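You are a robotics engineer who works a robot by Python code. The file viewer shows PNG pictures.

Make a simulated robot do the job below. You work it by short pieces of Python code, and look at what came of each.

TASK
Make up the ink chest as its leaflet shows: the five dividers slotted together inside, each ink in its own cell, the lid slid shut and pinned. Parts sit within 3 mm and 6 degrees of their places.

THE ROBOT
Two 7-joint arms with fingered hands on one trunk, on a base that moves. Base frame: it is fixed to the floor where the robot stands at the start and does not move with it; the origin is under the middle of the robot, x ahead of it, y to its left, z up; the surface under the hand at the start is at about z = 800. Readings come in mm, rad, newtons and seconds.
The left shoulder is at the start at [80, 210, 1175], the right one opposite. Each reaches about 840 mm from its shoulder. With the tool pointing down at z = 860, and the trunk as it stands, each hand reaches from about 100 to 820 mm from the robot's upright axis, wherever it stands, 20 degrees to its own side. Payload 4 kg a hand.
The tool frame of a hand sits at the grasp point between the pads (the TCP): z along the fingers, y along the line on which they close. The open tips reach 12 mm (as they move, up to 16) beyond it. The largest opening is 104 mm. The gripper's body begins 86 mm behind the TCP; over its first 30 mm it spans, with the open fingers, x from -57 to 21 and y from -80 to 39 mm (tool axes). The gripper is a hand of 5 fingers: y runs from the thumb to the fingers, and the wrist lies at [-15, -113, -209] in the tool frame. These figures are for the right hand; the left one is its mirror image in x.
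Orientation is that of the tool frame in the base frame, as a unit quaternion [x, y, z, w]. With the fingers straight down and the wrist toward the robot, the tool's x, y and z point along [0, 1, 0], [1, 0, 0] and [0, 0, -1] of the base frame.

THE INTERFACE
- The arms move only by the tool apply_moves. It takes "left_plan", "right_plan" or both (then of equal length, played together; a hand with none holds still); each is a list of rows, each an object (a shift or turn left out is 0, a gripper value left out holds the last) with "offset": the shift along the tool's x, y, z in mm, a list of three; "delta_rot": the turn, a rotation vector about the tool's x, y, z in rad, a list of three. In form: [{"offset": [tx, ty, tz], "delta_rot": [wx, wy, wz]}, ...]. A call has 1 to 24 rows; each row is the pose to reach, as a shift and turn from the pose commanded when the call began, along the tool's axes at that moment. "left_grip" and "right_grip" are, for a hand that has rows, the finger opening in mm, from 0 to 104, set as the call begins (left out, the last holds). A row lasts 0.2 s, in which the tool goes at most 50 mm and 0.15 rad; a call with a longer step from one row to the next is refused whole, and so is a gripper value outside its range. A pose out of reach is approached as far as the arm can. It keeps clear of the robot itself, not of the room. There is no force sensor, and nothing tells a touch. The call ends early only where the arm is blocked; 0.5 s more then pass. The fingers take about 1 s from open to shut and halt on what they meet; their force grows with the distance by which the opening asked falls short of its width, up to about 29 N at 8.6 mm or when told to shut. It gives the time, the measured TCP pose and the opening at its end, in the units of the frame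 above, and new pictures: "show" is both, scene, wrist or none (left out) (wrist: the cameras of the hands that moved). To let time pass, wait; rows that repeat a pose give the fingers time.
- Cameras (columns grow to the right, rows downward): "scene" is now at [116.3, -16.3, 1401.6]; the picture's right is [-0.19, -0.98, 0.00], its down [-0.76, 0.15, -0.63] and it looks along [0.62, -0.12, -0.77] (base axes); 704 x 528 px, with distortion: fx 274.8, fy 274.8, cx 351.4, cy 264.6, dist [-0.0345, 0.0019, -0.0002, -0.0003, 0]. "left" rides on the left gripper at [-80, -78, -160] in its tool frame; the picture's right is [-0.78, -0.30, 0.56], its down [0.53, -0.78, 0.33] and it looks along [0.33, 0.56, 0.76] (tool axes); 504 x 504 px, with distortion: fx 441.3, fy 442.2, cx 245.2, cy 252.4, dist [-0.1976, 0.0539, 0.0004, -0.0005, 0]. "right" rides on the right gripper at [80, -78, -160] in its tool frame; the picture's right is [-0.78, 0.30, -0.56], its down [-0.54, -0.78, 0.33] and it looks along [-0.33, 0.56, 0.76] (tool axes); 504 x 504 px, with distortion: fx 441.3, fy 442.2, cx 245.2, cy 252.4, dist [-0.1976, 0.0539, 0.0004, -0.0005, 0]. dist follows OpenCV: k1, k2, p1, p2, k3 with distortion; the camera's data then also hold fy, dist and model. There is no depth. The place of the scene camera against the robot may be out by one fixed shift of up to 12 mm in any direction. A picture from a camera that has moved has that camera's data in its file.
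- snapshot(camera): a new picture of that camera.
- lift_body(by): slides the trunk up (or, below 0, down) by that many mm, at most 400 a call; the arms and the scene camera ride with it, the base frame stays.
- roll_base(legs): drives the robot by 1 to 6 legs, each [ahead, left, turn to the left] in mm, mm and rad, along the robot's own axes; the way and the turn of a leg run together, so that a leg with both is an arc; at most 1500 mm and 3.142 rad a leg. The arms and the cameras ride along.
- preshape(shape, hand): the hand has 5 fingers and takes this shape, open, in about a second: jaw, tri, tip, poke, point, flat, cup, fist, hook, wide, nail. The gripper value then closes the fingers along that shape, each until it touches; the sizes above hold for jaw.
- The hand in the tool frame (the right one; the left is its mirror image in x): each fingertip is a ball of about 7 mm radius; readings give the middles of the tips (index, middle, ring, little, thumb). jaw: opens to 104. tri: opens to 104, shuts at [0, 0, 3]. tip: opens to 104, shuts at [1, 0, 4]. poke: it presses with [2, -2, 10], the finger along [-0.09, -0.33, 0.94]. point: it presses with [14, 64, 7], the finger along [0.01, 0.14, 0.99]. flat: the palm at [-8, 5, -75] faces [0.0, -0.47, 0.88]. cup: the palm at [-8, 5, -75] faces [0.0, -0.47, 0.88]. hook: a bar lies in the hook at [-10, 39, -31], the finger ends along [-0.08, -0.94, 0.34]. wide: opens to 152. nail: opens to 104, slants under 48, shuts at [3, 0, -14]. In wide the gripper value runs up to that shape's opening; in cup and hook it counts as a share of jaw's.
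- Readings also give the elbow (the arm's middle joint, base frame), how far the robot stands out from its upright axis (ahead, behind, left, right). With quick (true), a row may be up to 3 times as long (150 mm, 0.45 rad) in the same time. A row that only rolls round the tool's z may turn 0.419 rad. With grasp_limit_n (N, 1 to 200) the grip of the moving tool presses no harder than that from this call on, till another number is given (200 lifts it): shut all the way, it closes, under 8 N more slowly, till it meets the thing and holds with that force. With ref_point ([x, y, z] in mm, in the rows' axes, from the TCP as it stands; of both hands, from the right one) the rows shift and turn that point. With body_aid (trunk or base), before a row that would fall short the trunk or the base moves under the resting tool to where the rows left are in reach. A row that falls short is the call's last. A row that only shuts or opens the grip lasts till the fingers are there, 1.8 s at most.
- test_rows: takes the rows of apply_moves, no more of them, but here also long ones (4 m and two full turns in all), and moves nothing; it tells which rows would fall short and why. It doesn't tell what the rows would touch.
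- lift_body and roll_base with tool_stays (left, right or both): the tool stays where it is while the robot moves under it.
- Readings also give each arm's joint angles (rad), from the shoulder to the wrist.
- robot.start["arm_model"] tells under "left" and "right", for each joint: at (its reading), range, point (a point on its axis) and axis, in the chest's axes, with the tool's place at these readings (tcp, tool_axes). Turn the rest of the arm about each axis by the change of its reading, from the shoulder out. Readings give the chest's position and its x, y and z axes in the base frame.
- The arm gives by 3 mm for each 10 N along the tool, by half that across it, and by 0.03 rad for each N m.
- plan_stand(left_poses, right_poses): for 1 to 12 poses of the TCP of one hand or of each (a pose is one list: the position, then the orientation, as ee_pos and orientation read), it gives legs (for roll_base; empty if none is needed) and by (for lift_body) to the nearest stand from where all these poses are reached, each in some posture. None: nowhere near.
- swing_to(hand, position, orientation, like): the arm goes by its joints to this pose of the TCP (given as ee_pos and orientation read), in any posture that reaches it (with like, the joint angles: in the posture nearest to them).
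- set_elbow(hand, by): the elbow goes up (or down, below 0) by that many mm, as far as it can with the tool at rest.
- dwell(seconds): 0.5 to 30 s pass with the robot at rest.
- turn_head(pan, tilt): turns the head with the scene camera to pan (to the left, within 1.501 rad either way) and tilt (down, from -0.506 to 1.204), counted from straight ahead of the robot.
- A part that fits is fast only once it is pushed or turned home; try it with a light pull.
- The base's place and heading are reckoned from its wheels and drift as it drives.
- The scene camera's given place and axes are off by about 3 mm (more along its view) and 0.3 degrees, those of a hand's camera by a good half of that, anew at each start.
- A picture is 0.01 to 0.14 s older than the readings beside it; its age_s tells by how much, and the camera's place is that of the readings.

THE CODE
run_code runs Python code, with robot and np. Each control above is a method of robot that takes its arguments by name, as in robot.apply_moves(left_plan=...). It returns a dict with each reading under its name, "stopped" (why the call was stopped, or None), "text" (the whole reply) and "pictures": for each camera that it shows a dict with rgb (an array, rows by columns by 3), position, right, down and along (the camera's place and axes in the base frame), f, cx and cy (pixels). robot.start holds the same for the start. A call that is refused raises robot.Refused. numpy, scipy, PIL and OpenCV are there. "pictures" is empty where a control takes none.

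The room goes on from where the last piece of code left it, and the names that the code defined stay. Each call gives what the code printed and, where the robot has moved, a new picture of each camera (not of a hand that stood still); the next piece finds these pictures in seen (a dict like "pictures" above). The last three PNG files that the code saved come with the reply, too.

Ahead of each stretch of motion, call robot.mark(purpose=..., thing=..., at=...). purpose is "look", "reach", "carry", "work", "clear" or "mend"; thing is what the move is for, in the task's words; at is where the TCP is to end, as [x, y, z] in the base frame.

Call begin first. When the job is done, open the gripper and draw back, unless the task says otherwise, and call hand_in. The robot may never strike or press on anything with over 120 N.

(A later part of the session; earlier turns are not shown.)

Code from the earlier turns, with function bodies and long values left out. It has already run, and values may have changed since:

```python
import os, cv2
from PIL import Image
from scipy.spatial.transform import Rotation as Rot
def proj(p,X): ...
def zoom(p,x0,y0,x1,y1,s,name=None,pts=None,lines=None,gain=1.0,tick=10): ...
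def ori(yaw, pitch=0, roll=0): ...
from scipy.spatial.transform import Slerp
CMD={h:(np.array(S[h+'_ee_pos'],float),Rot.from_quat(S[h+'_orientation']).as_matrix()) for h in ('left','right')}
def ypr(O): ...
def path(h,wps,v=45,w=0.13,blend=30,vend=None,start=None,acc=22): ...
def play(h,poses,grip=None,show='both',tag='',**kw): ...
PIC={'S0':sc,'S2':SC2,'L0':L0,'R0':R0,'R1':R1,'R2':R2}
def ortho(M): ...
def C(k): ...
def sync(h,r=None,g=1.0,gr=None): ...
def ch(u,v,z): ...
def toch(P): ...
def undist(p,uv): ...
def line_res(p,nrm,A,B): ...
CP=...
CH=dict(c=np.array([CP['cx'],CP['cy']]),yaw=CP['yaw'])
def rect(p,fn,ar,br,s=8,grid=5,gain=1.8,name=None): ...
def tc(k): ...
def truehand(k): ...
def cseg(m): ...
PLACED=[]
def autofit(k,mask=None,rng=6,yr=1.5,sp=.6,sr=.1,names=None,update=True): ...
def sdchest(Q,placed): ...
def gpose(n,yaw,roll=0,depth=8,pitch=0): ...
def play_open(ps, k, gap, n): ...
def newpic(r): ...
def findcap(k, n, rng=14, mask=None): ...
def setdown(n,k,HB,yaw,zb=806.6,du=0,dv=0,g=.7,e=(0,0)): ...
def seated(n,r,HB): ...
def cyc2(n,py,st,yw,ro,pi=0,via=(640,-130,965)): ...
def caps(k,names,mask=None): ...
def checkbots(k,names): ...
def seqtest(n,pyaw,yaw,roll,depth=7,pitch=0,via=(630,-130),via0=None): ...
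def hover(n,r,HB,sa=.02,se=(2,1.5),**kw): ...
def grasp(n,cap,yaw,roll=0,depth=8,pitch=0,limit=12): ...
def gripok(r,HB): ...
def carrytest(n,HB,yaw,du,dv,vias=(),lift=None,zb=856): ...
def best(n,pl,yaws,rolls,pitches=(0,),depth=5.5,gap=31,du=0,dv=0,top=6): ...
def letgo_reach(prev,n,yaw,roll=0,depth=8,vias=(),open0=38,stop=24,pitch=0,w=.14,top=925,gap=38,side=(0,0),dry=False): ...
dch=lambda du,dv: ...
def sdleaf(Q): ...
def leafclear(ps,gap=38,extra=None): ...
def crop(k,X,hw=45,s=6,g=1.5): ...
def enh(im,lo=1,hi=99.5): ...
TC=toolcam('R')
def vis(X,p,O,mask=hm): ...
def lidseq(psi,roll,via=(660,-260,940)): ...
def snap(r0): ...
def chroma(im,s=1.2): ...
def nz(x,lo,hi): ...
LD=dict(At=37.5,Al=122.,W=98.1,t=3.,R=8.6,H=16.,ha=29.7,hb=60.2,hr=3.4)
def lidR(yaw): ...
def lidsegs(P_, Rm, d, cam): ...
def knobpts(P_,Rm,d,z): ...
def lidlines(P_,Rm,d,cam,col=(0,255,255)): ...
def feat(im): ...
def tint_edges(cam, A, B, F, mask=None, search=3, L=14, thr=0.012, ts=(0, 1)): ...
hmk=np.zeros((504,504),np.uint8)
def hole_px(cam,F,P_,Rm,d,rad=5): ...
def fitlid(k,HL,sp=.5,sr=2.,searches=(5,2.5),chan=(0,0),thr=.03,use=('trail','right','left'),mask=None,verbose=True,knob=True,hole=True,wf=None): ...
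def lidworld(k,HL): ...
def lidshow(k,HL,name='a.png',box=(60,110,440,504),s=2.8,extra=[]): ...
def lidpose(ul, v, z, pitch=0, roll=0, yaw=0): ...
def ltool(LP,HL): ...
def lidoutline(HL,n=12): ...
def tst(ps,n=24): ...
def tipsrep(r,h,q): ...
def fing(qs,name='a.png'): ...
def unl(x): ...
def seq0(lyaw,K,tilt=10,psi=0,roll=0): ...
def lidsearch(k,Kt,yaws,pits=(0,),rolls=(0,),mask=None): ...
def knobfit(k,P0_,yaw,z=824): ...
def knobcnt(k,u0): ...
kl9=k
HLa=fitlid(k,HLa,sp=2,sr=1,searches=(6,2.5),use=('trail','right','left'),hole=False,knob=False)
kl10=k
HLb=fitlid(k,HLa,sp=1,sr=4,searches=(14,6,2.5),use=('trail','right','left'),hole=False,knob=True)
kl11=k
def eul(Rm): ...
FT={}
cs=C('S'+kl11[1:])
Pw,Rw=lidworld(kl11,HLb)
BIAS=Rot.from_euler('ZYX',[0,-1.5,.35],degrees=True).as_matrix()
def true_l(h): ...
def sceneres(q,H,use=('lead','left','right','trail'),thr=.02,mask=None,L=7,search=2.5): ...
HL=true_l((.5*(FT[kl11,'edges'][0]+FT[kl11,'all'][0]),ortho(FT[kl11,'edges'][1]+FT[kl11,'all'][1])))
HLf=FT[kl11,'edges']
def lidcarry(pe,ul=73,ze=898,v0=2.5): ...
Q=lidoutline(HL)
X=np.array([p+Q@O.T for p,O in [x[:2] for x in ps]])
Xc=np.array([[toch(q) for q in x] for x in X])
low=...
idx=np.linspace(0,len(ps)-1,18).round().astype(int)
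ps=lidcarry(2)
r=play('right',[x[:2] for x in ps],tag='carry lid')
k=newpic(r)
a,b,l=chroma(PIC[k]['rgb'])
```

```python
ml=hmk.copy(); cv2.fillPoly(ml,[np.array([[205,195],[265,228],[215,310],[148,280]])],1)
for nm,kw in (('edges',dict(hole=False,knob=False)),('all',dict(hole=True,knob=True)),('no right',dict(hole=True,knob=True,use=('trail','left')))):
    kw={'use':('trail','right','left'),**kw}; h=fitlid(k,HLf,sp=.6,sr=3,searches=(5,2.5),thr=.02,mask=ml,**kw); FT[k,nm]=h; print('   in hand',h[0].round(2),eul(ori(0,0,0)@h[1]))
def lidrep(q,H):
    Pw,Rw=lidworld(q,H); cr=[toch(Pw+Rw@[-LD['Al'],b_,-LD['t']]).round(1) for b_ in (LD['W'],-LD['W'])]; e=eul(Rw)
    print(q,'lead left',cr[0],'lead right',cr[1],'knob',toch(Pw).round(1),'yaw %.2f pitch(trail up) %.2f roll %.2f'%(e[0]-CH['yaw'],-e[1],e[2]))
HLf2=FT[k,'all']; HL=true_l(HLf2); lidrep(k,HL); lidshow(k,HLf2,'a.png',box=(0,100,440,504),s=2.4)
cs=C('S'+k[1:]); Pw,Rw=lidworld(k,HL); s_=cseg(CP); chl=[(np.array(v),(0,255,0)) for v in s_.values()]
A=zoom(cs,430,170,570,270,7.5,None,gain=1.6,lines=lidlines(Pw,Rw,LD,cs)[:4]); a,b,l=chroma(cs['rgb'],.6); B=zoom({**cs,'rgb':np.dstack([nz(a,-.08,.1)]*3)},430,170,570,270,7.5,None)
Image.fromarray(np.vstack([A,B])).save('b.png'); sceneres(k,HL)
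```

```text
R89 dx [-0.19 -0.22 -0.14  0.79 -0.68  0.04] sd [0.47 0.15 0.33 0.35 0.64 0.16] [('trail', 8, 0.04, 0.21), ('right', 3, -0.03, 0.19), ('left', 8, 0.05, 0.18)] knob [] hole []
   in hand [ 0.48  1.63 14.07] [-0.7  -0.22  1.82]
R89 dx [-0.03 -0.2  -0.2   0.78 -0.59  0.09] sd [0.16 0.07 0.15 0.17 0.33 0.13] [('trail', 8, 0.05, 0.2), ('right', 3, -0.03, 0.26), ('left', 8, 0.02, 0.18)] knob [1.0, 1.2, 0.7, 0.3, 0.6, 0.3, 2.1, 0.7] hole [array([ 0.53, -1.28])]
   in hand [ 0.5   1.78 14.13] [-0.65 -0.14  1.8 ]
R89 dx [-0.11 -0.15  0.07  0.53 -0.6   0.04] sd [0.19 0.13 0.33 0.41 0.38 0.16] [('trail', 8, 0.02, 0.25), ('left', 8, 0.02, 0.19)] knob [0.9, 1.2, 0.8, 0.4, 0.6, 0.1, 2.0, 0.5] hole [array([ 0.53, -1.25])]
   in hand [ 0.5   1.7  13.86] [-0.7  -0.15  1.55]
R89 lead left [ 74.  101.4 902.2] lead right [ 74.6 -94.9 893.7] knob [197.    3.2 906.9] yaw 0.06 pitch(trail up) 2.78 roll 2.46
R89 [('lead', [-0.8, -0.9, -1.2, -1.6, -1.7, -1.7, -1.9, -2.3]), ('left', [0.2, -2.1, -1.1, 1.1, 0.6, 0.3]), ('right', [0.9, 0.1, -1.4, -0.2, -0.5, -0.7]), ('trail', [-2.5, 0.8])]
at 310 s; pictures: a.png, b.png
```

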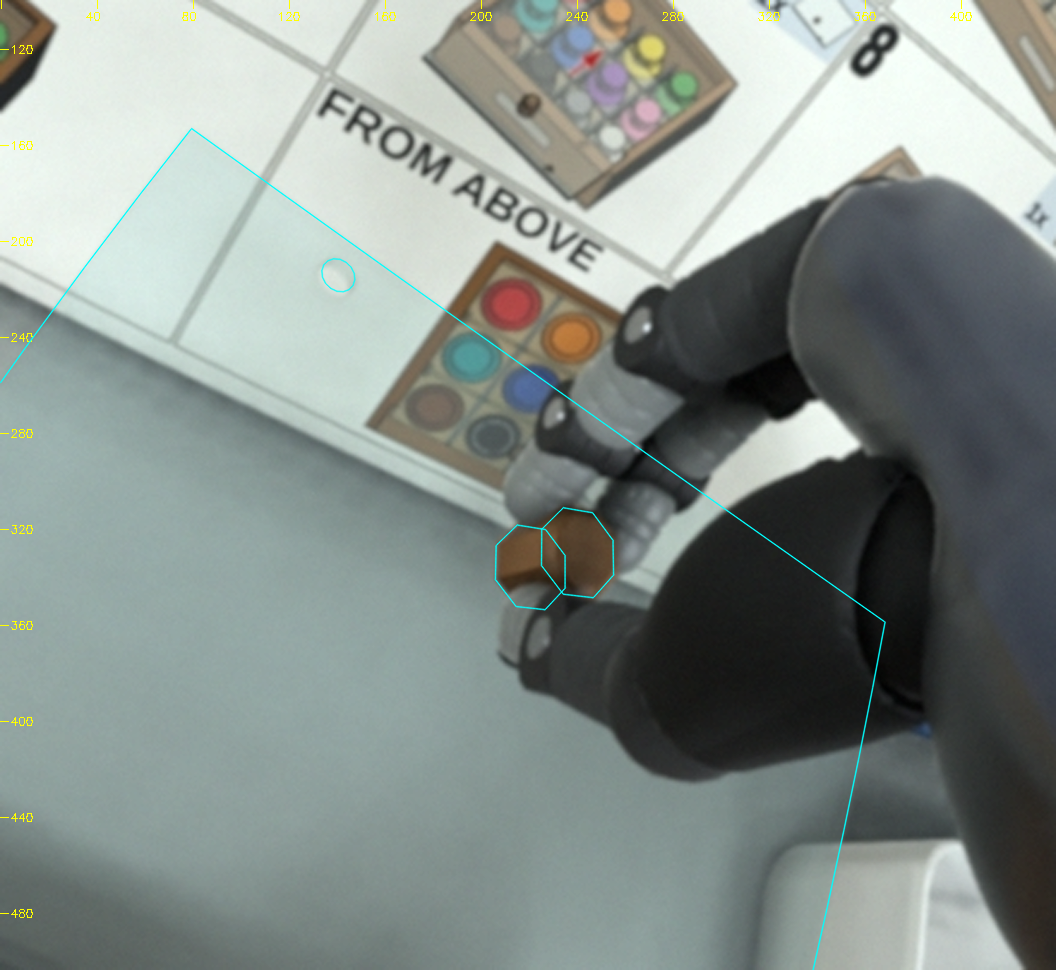

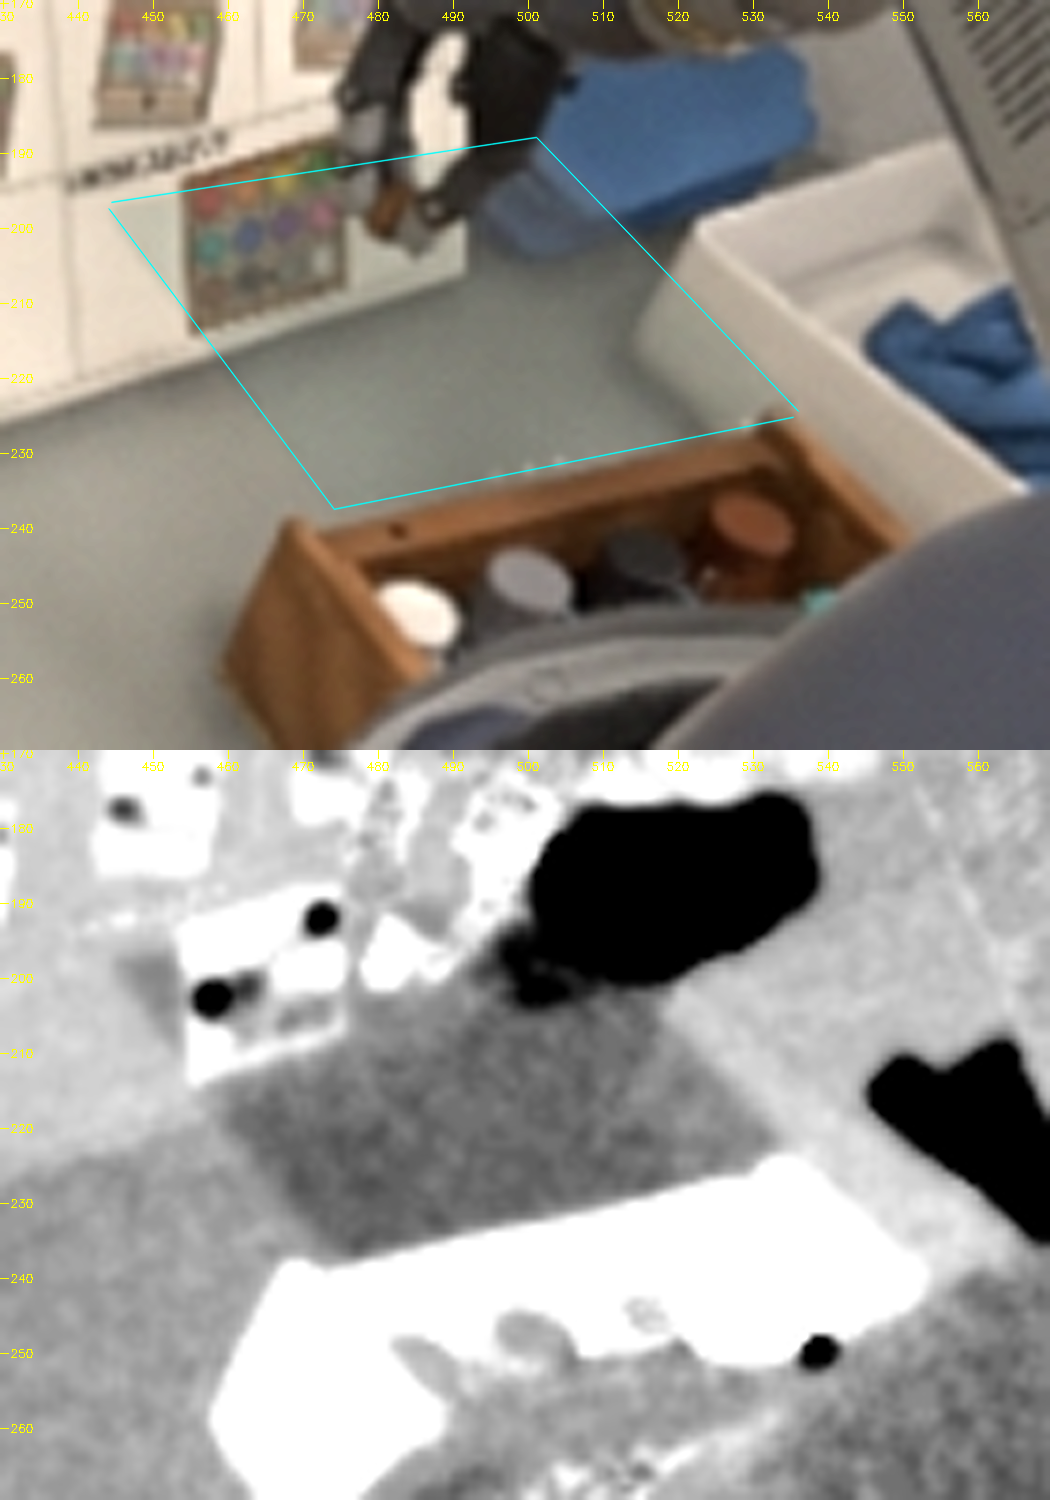

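```python
sync('right',r,g=.65,gr=.5)
W_=[ltool(lidpose(73.5,3.2,889,2.5,2.5),HL)+(5,),ltool(lidpose(73.5,3.2,880.8,2.2,2.5),HL)+(4.5,),ltool(lidpose(73.5,-2.2,880.6,2.2,2.5),HL)+(2.8,),ltool(lidpose(73,-2.2,875.8,2,0),HL)+(2.5,)]
ps=[]
for w_ in W_:
    a0=ps[-1] if ps else CMD['right']; n=max(1,int(np.ceil(np.linalg.norm(w_[0]-a0[0])/w_[2]))); s_=Slerp([0,1],Rot.from_matrix([a0[1],w_[1]]))
    ps+=[(a0[0]+(w_[0]-a0[0])*f_,s_(f_).as_matrix()) for f_ in np.arange(1,n+1)/n]
    if w_ is W_[2]: ps.append(ps[-1])
print(len(ps),tst(ps))
robot.mark(purpose='carry',thing='lid',at=ps[-1][0].tolist())
r=play('right',ps,tag='enter lid'); k=newpic(r); print(r['right_fingertips']); kl13=k
lidrep(k,HL)
h=fitlid(k,HLf2,sp=.6,sr=3,searches=(6,2.5),thr=.02,mask=ml); lidrep(k,true_l(h)); lidshow(k,h,'a.png',box=(0,100,440,504),s=2.4)
def sceneshow(k,H,name='b.png',box=(440,185,570,275),s=8):
    cs=C('S'+k[1:]); Pw,Rw=lidworld(k,H); A=zoom(cs,*box,s,None,gain=1.7,lines=lidlines(Pw,Rw,LD,cs)[:4]); B=zoom(cs,*box,s,None,gain=1.7); Image.fromarray(np.vstack([A,B])).save(name)
sceneshow(k,true_l(h))
```

```text
10 every row is in reach
t=312.6 right pos [ 671.2 -475.9  895.1] ypr [-8.18  0.39 -2.  ] err [ 0.1  -0.59 -2.12] gap 6.6 stopped None
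[[8.9, 12.7, 4.3], [-8.2, 11.3, 3.7], [-26.2, -5.3, -64.7], [-36.5, -6.6, -71.2], [-0.2, -11.7, 2.9]]
R90 lead left [ 73.1  95.4 873.7] lead right [  73.4 -101.1  873.4] knob [196.   -2.7 881. ] yaw 0.07 pitch(trail up) 2.07 roll 0.08
R90 dx [-0.03  0.1   0.16  0.15  0.32 -0.94] sd [0.15 0.07 0.15 0.15 0.32 0.13] [('trail', 8, 0.02, 0.18), ('right', 4, 0.04, 0.13), ('left', 8, -0.02, 0.26)] knob [0.6, 1.2, 0.8, 0.5, 0.4, 0.8, 1.6, 0.6] hole [array([ 0.35, -1.25])]
R90 lead left [ 74.6  97.5 874.8] lead right [ 71.6 -99.  873.9] knob [195.9  -2.6 881.1] yaw -0.87 pitch(trail up) 1.76 roll 0.25
at 313 s; pictures: scene, right, a.png, b.png
```

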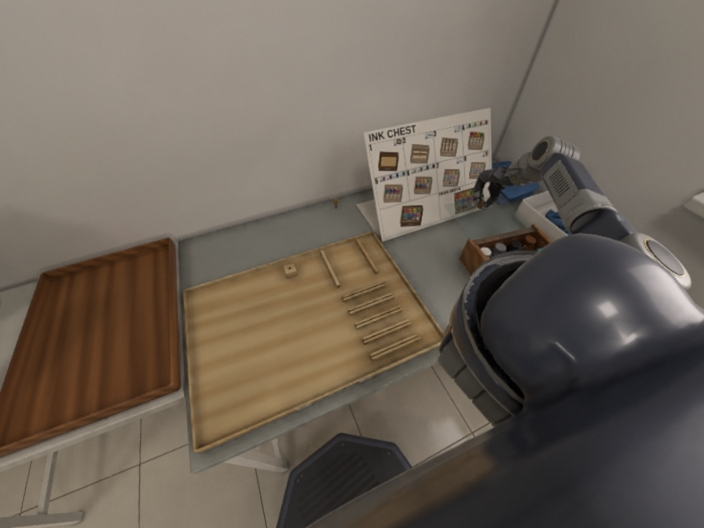

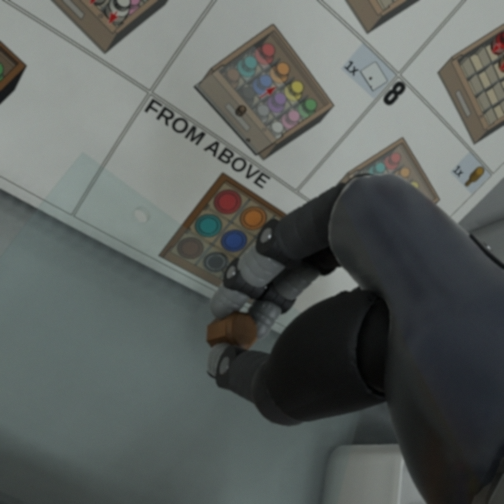

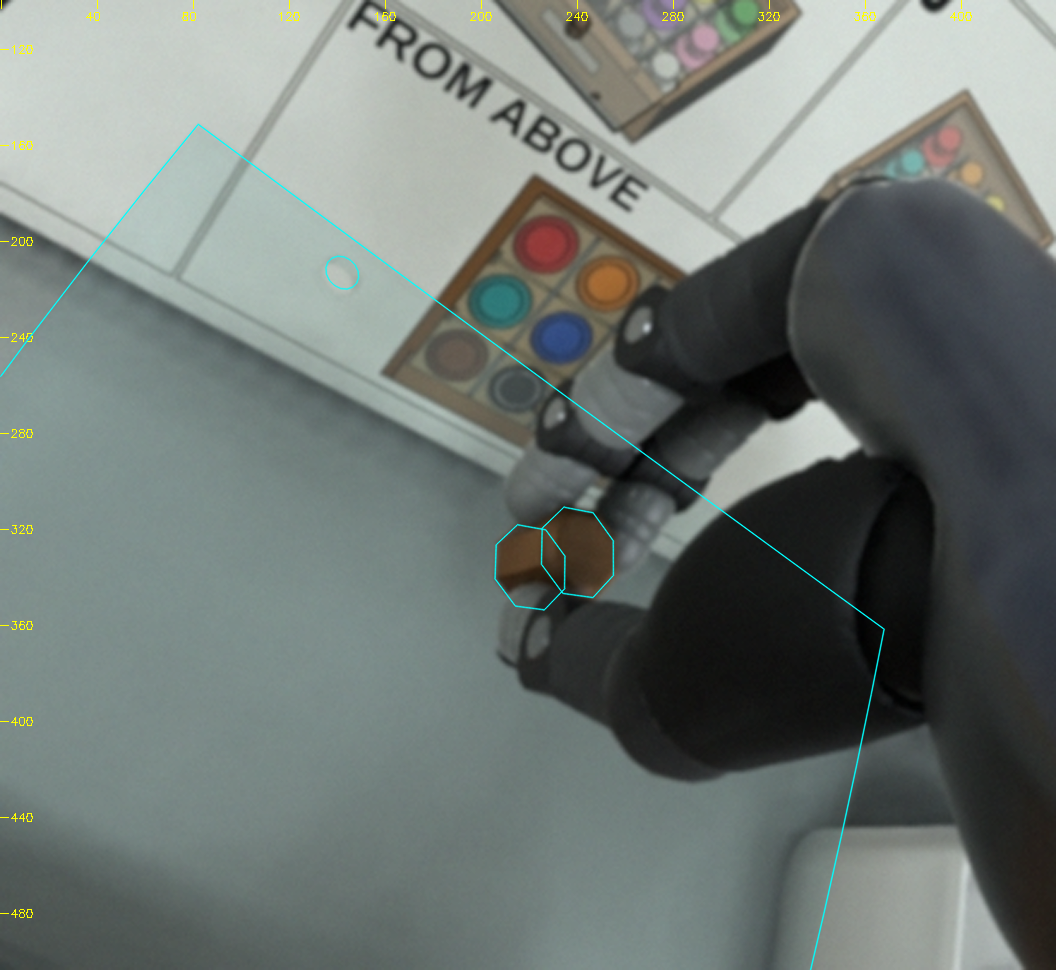

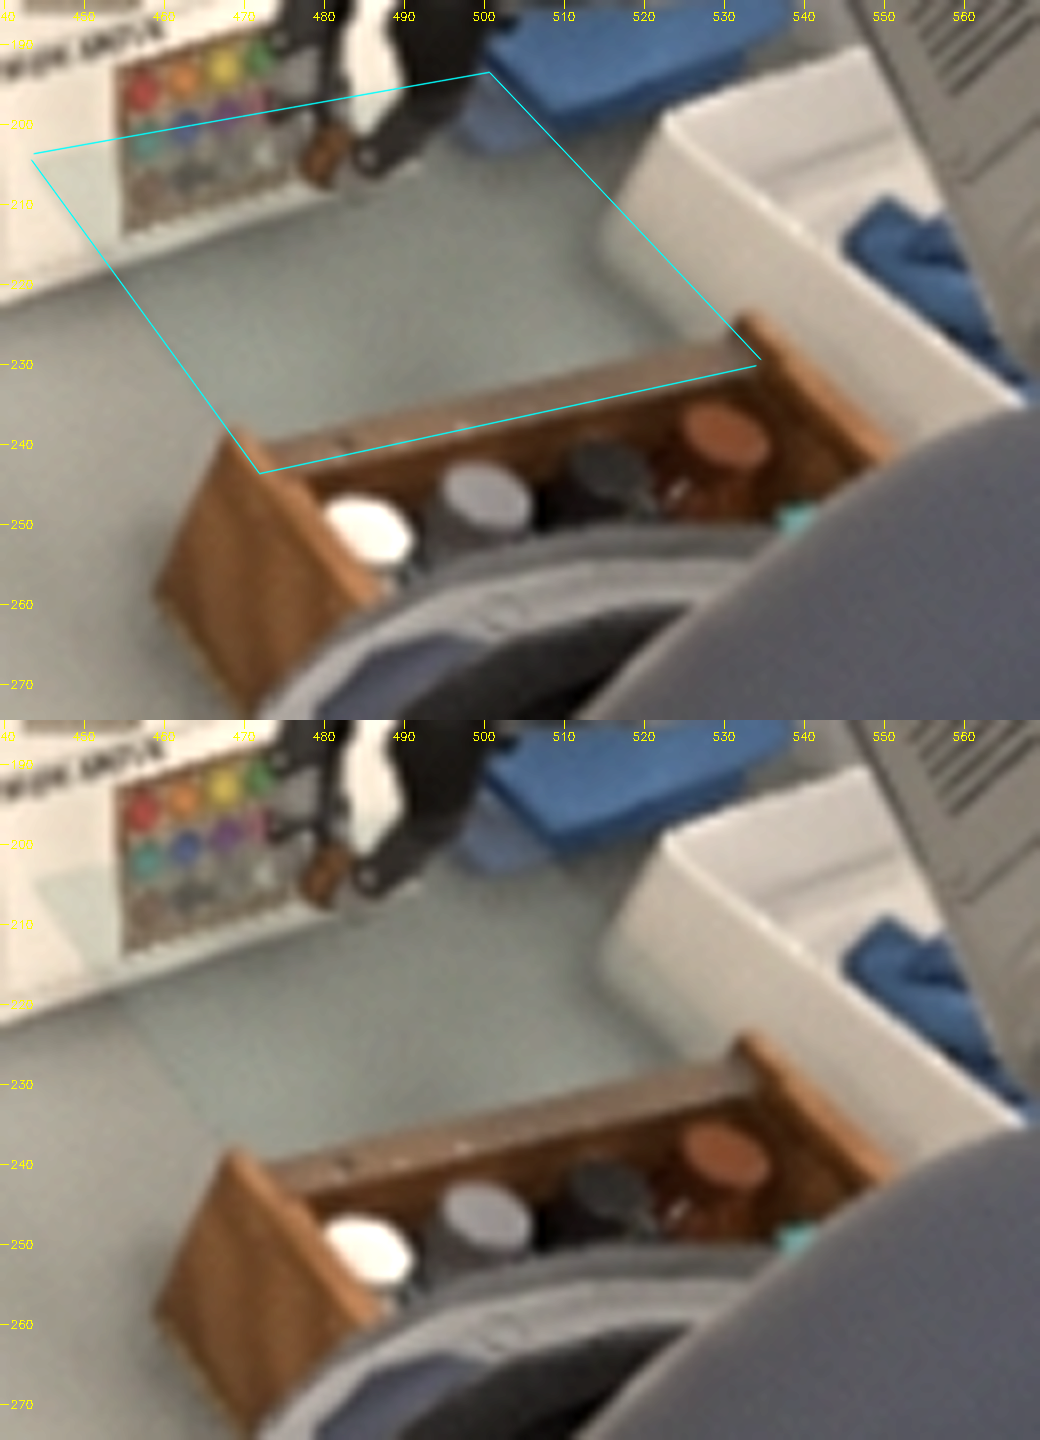

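```python
hm_=(.5*(h[0]+HLf2[0]),ortho(h[1]*.4+HLf2[1]*.6)); HL=true_l(hm_); HLf3=h
sync('right',r,g=.6,gr=.4)
W_=[ltool(lidpose(66,-.2,874.8,1.6,0),HL)+(4,),ltool(lidpose(50,0,874.9,1.0,0),HL)+(6,),ltool(lidpose(32,0,875,.5,0),HL)+(7,)]
ps=path('right',W_,blend=[1,1],vend=4); print(len(ps),tst(ps))
robot.mark(purpose='work',thing='lid',at=ltool(lidpose(-72.3,0,874.5,0,0),HL)[0].tolist())
r=play('right',ps,tag='slide lid 1'); k=newpic(r); print(r['right_fingertips']); kl14=k
ml=hmk.copy()
h=fitlid(k,HLf3,sp=.6,sr=3,searches=(6,2.5),thr=.02,mask=ml); lidrep(k,true_l(h))
p,O=truehand(k); chl=[((np.array(v)-p)@O,(0,255,0)) for n_,v in cseg(CP).items()]
def inview(L):
    cam=TC; d=(L-cam['position'])@cam['along']; return (d>60).all()
def chlines(k,step=8):
    p,O=truehand(k); out=[]; cam=tc(k)
    for v in cseg(CP).values():
        X=(np.linspace(v[0],v[1],25)-p)@O; d=(X-cam['position'])@cam['along']; nr=np.hypot((X-cam['position'])@cam['right'],(X-cam['position'])@cam['down'])/np.maximum(d,1); ok=(d>40)&(nr<.95)
        out+=[(X[i:i+2],(0,255,0)) for i in range(0,24,2) if ok[i] and ok[i+1]]
    return out
lidshow(k,h,'a.png',box=(0,100,440,504),s=2.4,extra=chlines(k)); sceneshow(k,true_l(h))
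```

```text
8 every row is in reach
t=314.5 right pos [ 631.7 -466.5  892.5] ypr [-8.05 -1.16 -2.03] err [ 0.26  0.45 -0.67] gap 6.6 stopped None
[[8.9, 12.7, 4.3], [-8.2, 11.3, 3.7], [-26.2, -5.3, -64.7], [-36.5, -6.6, -71.2], [-0.2, -11.7, 2.9]]
R91 dx [ 0.11 -0.22 -0.29 -0.07 -1.54  1.02] sd [0.14 0.07 0.15 0.13 0.26 0.15] [('trail', 12, 0.05, 1.02), ('right', 5, 0.02, 0.18), ('left', 8, 0.01, 0.41)] knob [0.7, 1.4, 0.7, 0.8, 0.3, 0.5, 1.4, 1.1] hole [array([-0.14, -1.1 ])]
R91 lead left [ 32.1  98.  871.8] lead right [ 33.1 -98.5 871.2] knob [155.5   0.3 878.2] yaw 0.27 pitch(trail up) 1.70 roll 0.18
at 315 s; pictures: scene, right, a.png, b.png
```

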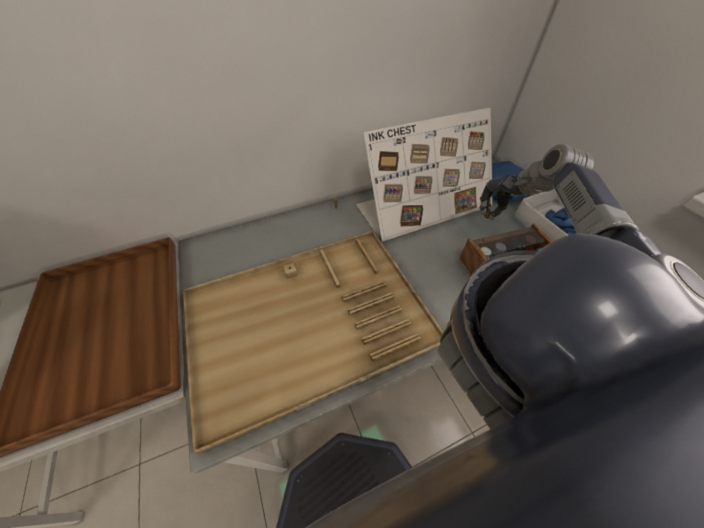

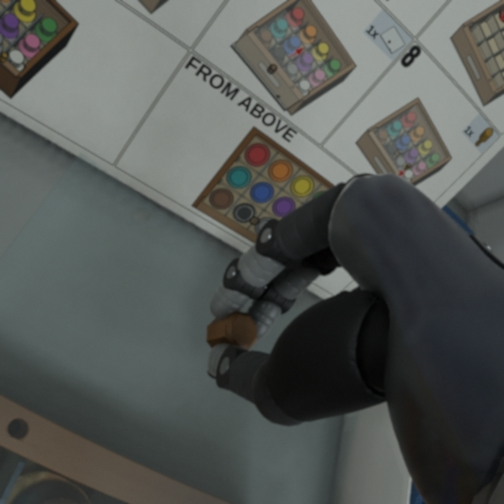

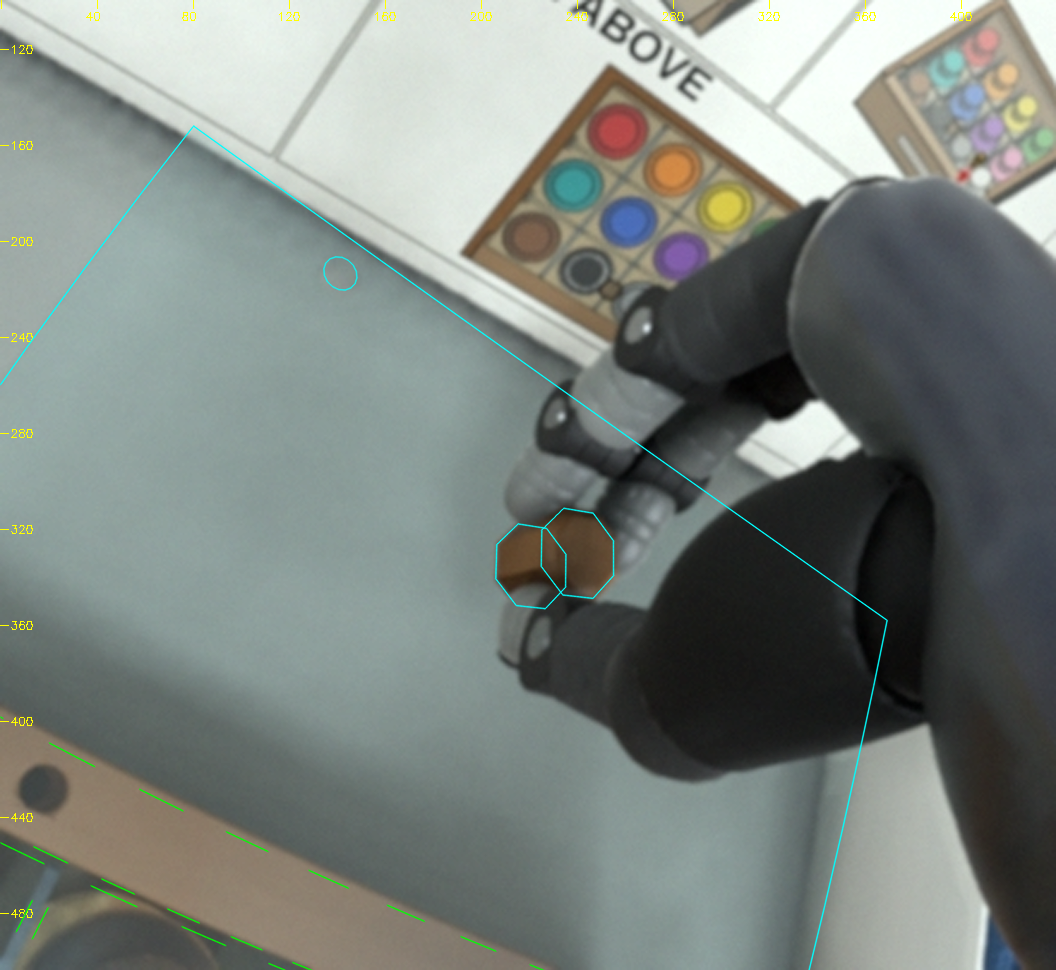

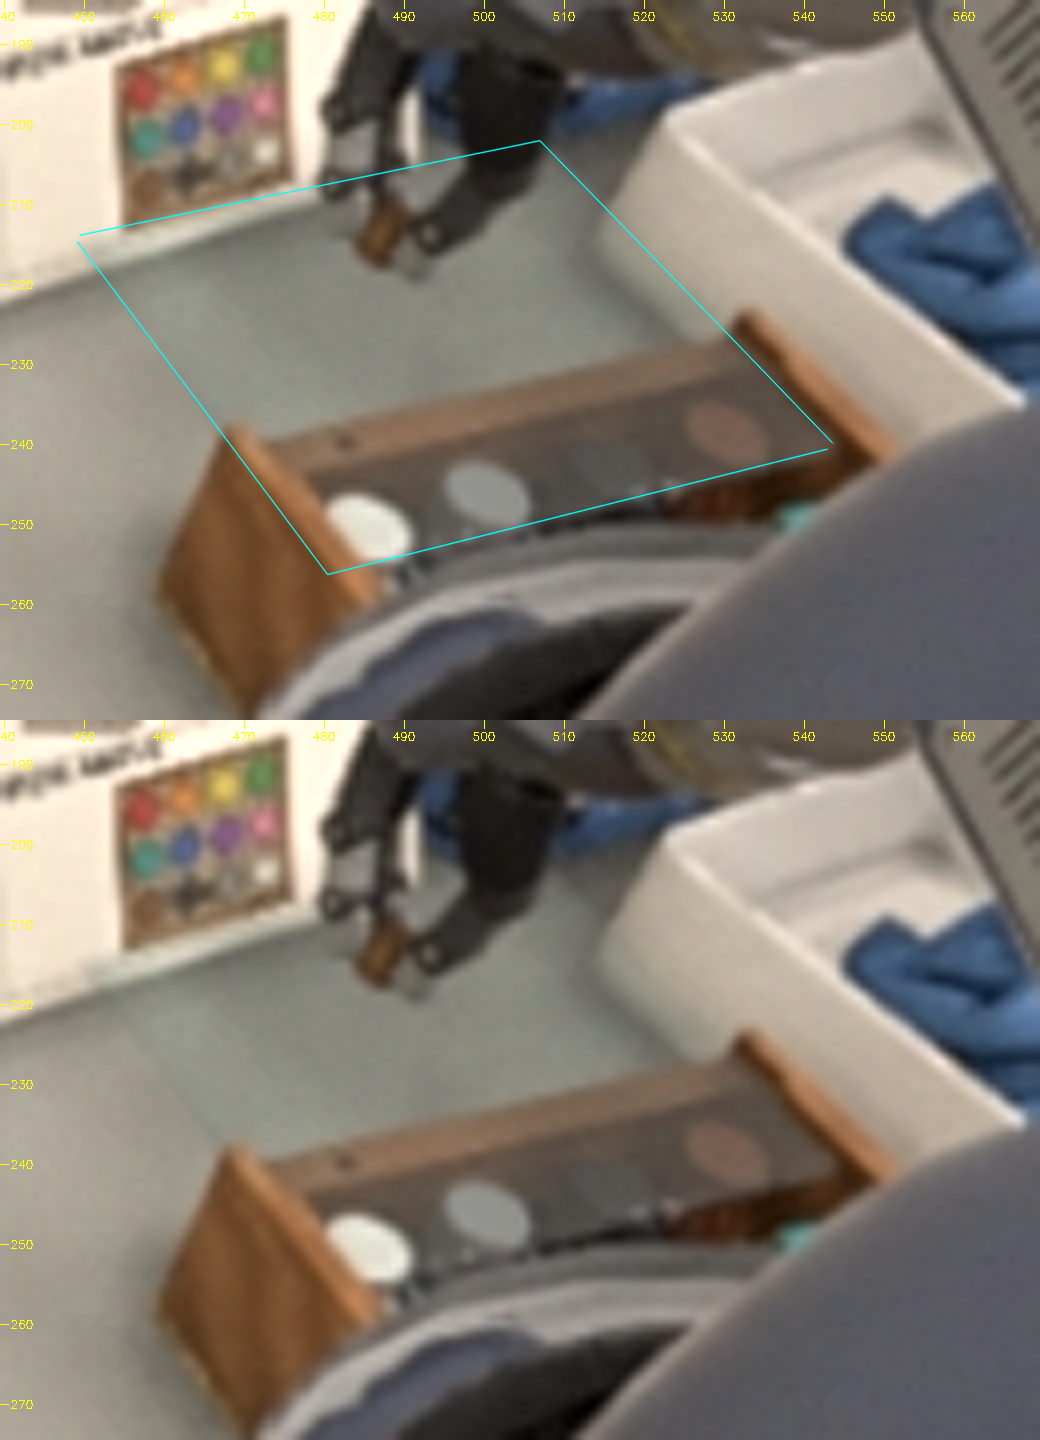

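```python
HL=true_l(HLf2)
sync('right',r,g=.4,gr=.3)
ps=path('right',[ltool(lidpose(5,0,874.8,.2,0),HL)+(9,),ltool(lidpose(-20,0,874.8,0,0),HL)+(9,)],blend=[1],vend=5); print(len(ps),tst(ps))
r=play('right',ps,tag='slide lid 2'); k=newpic(r); print(r['right_fingertips']); kl15=k
h=fitlid(k,HLf2,sp=.6,sr=1.5,searches=(5,2.5),thr=.02,mask=ml,use=('trail','left')); 
p,O=autofit(k,hmk,rng=6,update=False); lidrep(k,true_l(h))
lidshow(k,h,'a.png',box=(0,100,440,504),s=2.4,extra=chlines(k))
```

```text
6 every row is in reach
t=316.1 right pos [ 579.5 -458.6  892.6] ypr [-8.14 -1.57 -1.98] err [-0.72  0.28  0.61] gap 6.7 stopped None
[[8.9, 12.7, 4.3], [-8.2, 11.3, 3.7], [-26.2, -5.3, -64.7], [-36.5, -6.6, -71.2], [-0.5, -12.6, 2.6]]
R92 dx [-0.1  -0.13  0.52  0.13  0.38 -0.23] sd [0.18 0.12 0.31 0.35 0.34 0.16] [('trail', 12, 0.07, 0.47), ('left', 8, -0.0, 0.42)] knob [0.4, 1.5, -0.6, 1.2, 0.6, -0.2, 1.5, 0.2] hole [array([ 0.28, -0.77])]
R92 score 8.1 (next 6.8) n 184 med|e| 0.52 dp [-0.51  0.26  0.67  0.06  0.14 -0.01] chest moved [ 0.26 -0.88  0.1 ]
R92 lead left [-20.3  98.4 876. ] lead right [-20.7 -98.1 875.3] knob [102.5  -0.2 878.4] yaw -0.12 pitch(trail up) -0.13 roll 0.22
at 316 s; pictures: scene, right, a.png
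```

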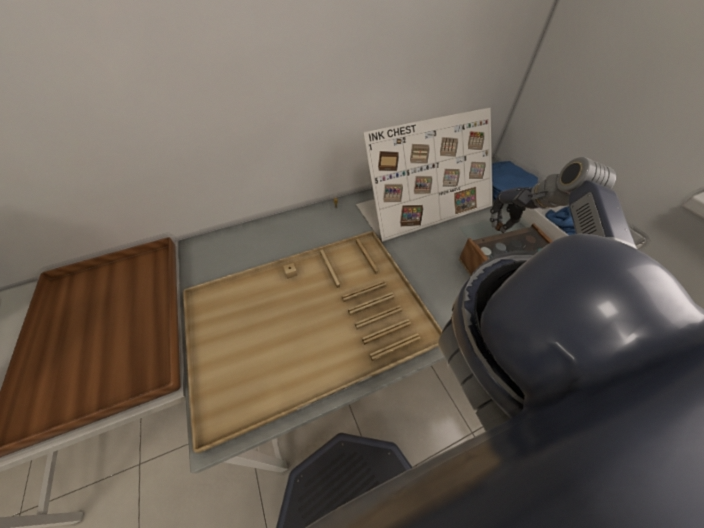

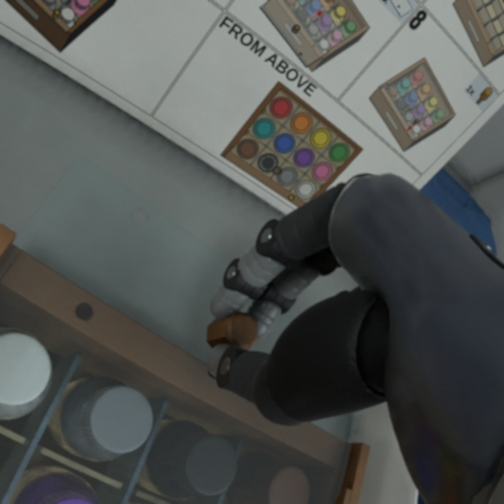

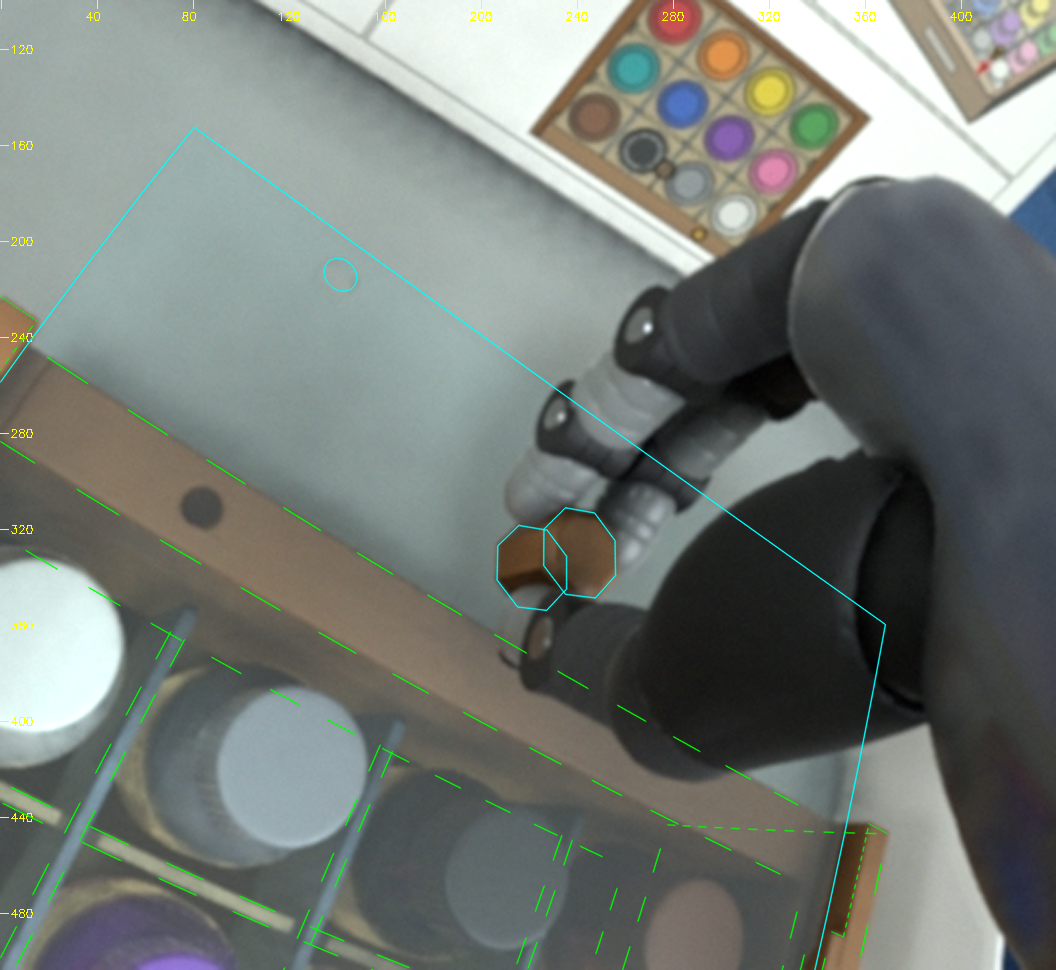

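```python
sync('right',r,g=.4,gr=.3)
ps=path('right',[ltool(lidpose(-64,0,874.6,0,0),HL)+(10,),ltool(lidpose(-73.0,0,874.5,0,0),HL)+(3.5,)],blend=[1],vend=2); print(len(ps),tst(ps))
r=play('right',ps,tag='slide lid 3'); k=newpic(r); print(r['right_fingertips']); kl16=k
h=fitlid(k,HLf2,sp=.6,sr=1.5,searches=(5,2.5),thr=.02,mask=ml,use=('trail',),hole=False); 
p,O=autofit(k,hmk,rng=6,update=False); lidrep(k,true_l(h))
lidshow(k,h,'a.png',box=(0,100,440,504),s=2.4,extra=chlines(k))
zoom(C(k),60,140,200,260,8,'b.png',gain=1.9)
```

```text
8 every row is in reach
t=318.1 right pos [ 529.1 -450.   891.4] ypr [-8.06 -1.79 -2.24] err [ 1.25  0.7  -0.29] gap 6.7 stopped None
[[8.9, 12.7, 4.3], [-8.9, 11.7, 3.8], [-26.2, -5.3, -64.7], [-36.5, -6.6, -71.2], [-0.5, -12.6, 2.6]]
R93 dx [-0.24 -0.51  0.47 -0.78  4.41 -0.93] sd [0.28 0.3  0.47 1.01 0.35 0.75] [('trail', 12, -0.07, 0.11)] knob [1.4, 1.7, 0.2, 0.9, 0.7, 1.0, 0.6] hole []
R93 score 8.7 (next 6.7) n 328 med|e| 0.38 dp [-0.07  0.03  0.1  -0.04  0.2  -0.1 ] chest moved [-0.81 -0.41  0.23]
R93 lead left [-71.4  99.5 882.6] lead right [-73.9 -97.  886.6] knob [ 50.2  -0.4 878. ] yaw -0.82 pitch(trail up) -4.49 roll -1.17
at 318 s; pictures: scene, right, a.png, b.png
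```

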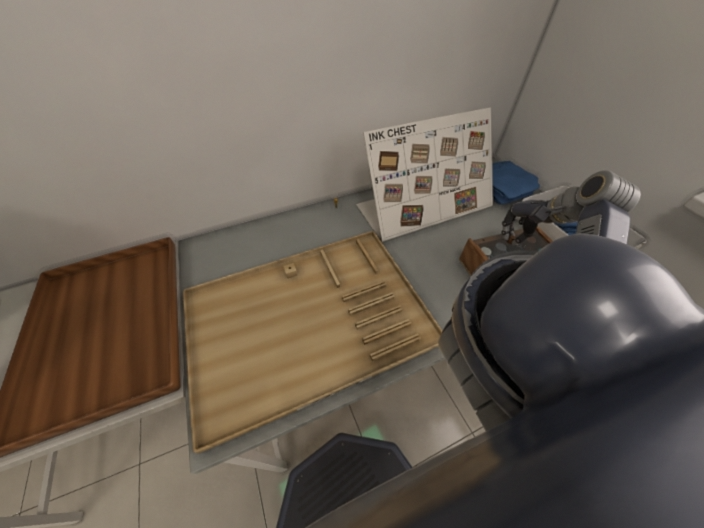

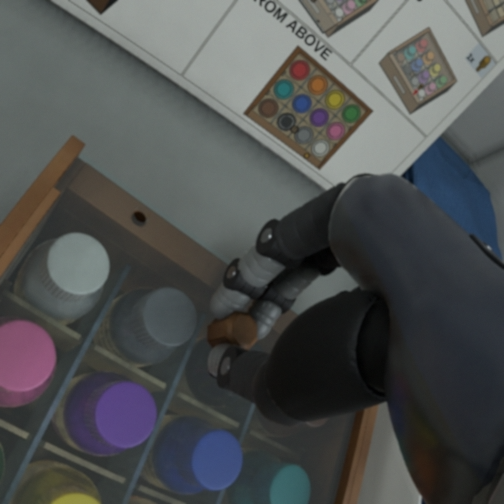

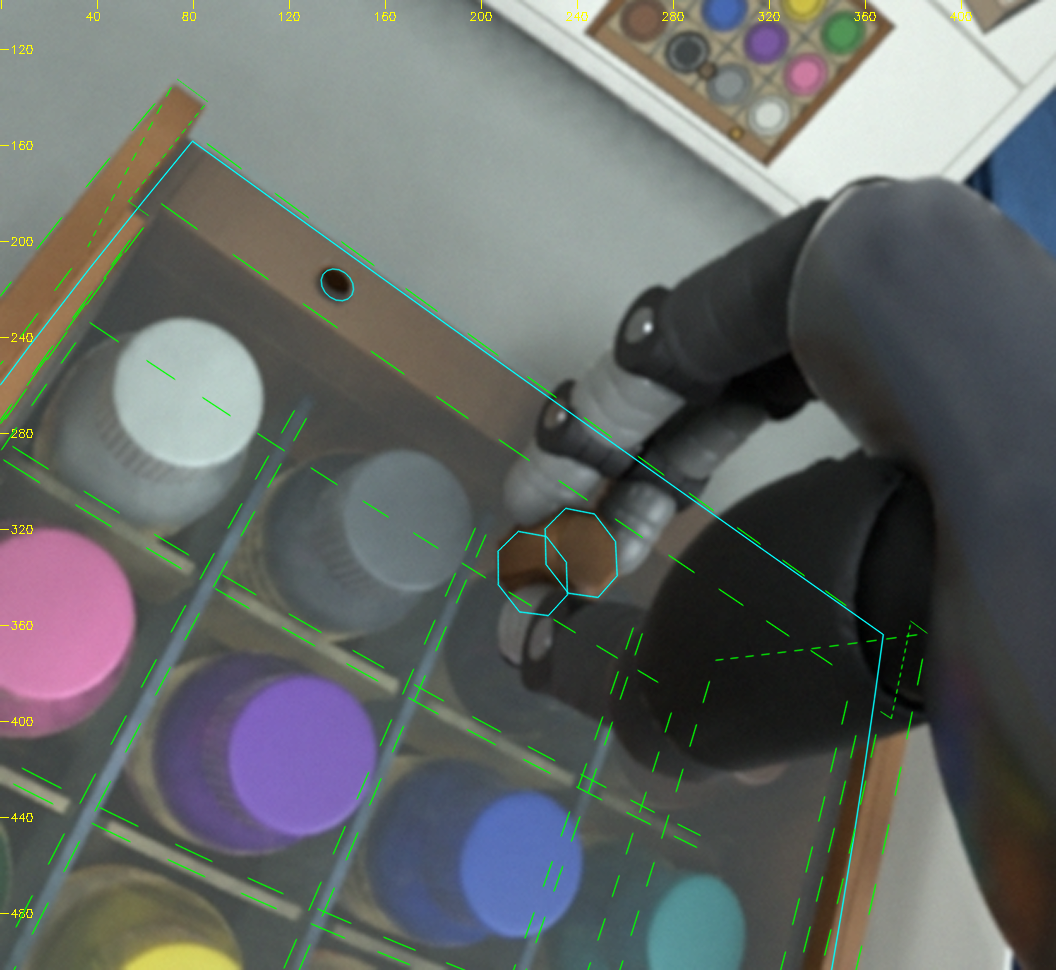

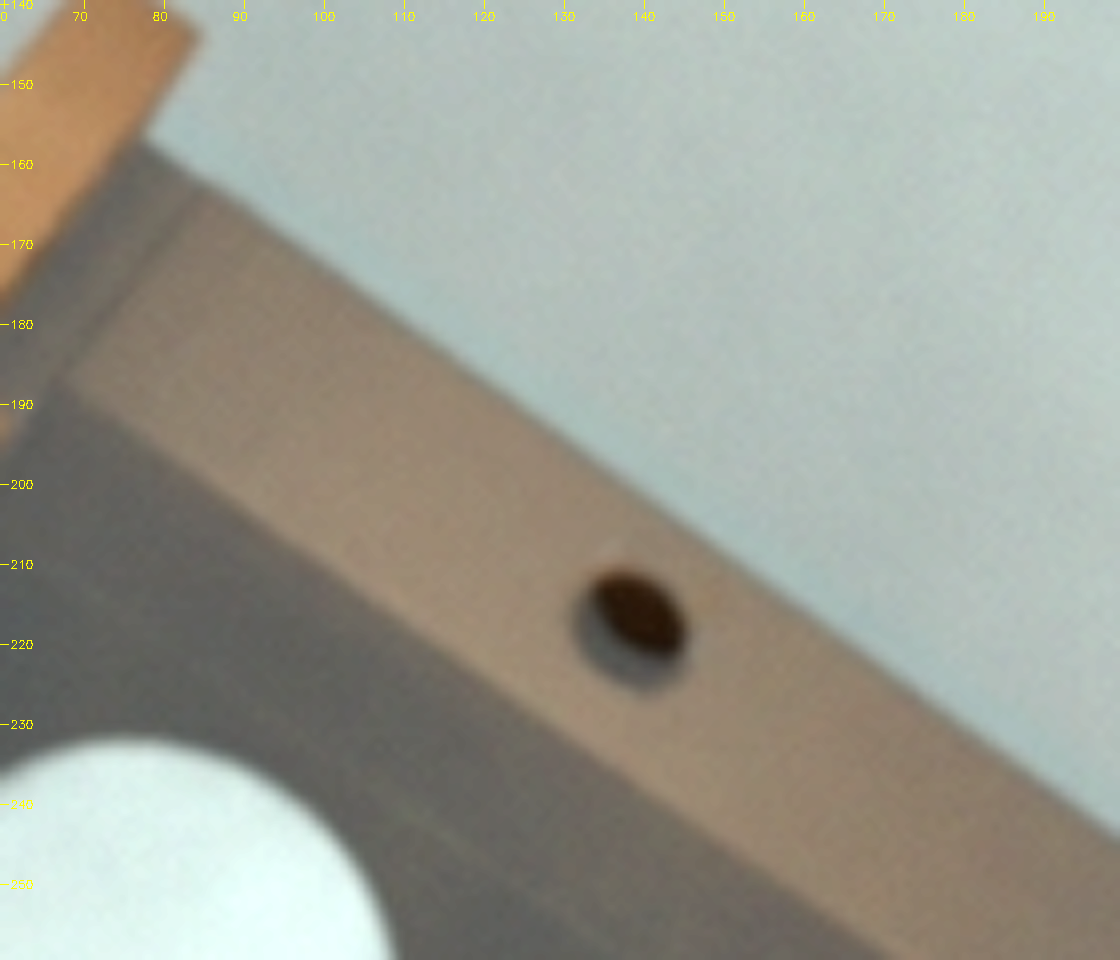

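```python
def holeview(k,name='a.png',z=874):
    c_=C(k); a,b,l=chroma(c_['rgb'],.5)
    A=rect(c_,lambda a_,b_:ch(b_,a_,z),(72,48),(96,68),s=28,grid=2,gain=1.9); B=rect({**c_,'rgb':np.dstack([nz(a,-.1,.45)]*3)},lambda a_,b_:ch(b_,a_,z),(72,48),(96,68),s=28,grid=2,gain=1)
    Image.fromarray(np.hstack([A,B])).save(name); print('camera in chest frame',toch(c_['position']).round(1))
autofit(k,hmk,rng=3,update=True); holeview(k)
c_=C(k); F=feat(c_['rgb'])[...,0]; L_=feat(c_['rgb'])[...,2]
us=np.arange(84,96,.25); pr=[]; pl_=[]
for u_ in us:
    X=np.array([ch(u_,v_,874) for v_ in np.linspace(30,88,60)]); q=proj(c_,X).astype(np.float32)[None]; pr.append(cv2.remap(F,q[...,0],q[...,1],1).mean()); pl_.append(cv2.remap(L_,q[...,0],q[...,1],1).mean())
print(np.c_[us,np.round(np.array(pr)*1000),np.round(np.array(pl_)*1000)][::2].tolist())
```

```text
R93 score 8.7 (next 6.7) n 328 med|e| 0.38 dp [-0.07  0.03  0.1  -0.04  0.2  -0.1 ] chest moved [-0.81 -0.41  0.23]
camera in chest frame [ -23.    87.2 1050.6]
[[84.0, 118.0, 1486.0], [84.5, 116.0, 1490.0], [85.0, 116.0, 1492.0], [85.5, 114.0, 1492.0], [86.0, 112.0, 1492.0], [86.5, 108.0, 1492.0], [87.0, 97.0, 1491.0], [87.5, 68.0, 1493.0], [88.0, 18.0, 1513.0], [88.5, -36.0, 1555.0], [89.0, -73.0, 1592.0], [89.5, -95.0, 1607.0], [90.0, -103.0, 1611.0], [90.5, -102.0, 1611.0], [91.0, -94.0, 1611.0], [91.5, -83.0, 1613.0], [92.0, -73.0, 1614.0], [92.5, -68.0, 1614.0], [93.0, -64.0, 1615.0], [93.5, -63.0, 1615.0], [94.0, -63.0, 1615.0], [94.5, -63.0, 1615.0], [95.0, -63.0, 1616.0], [95.5, -63.0, 1617.0]]
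at 318 s; pictures: a.png
```

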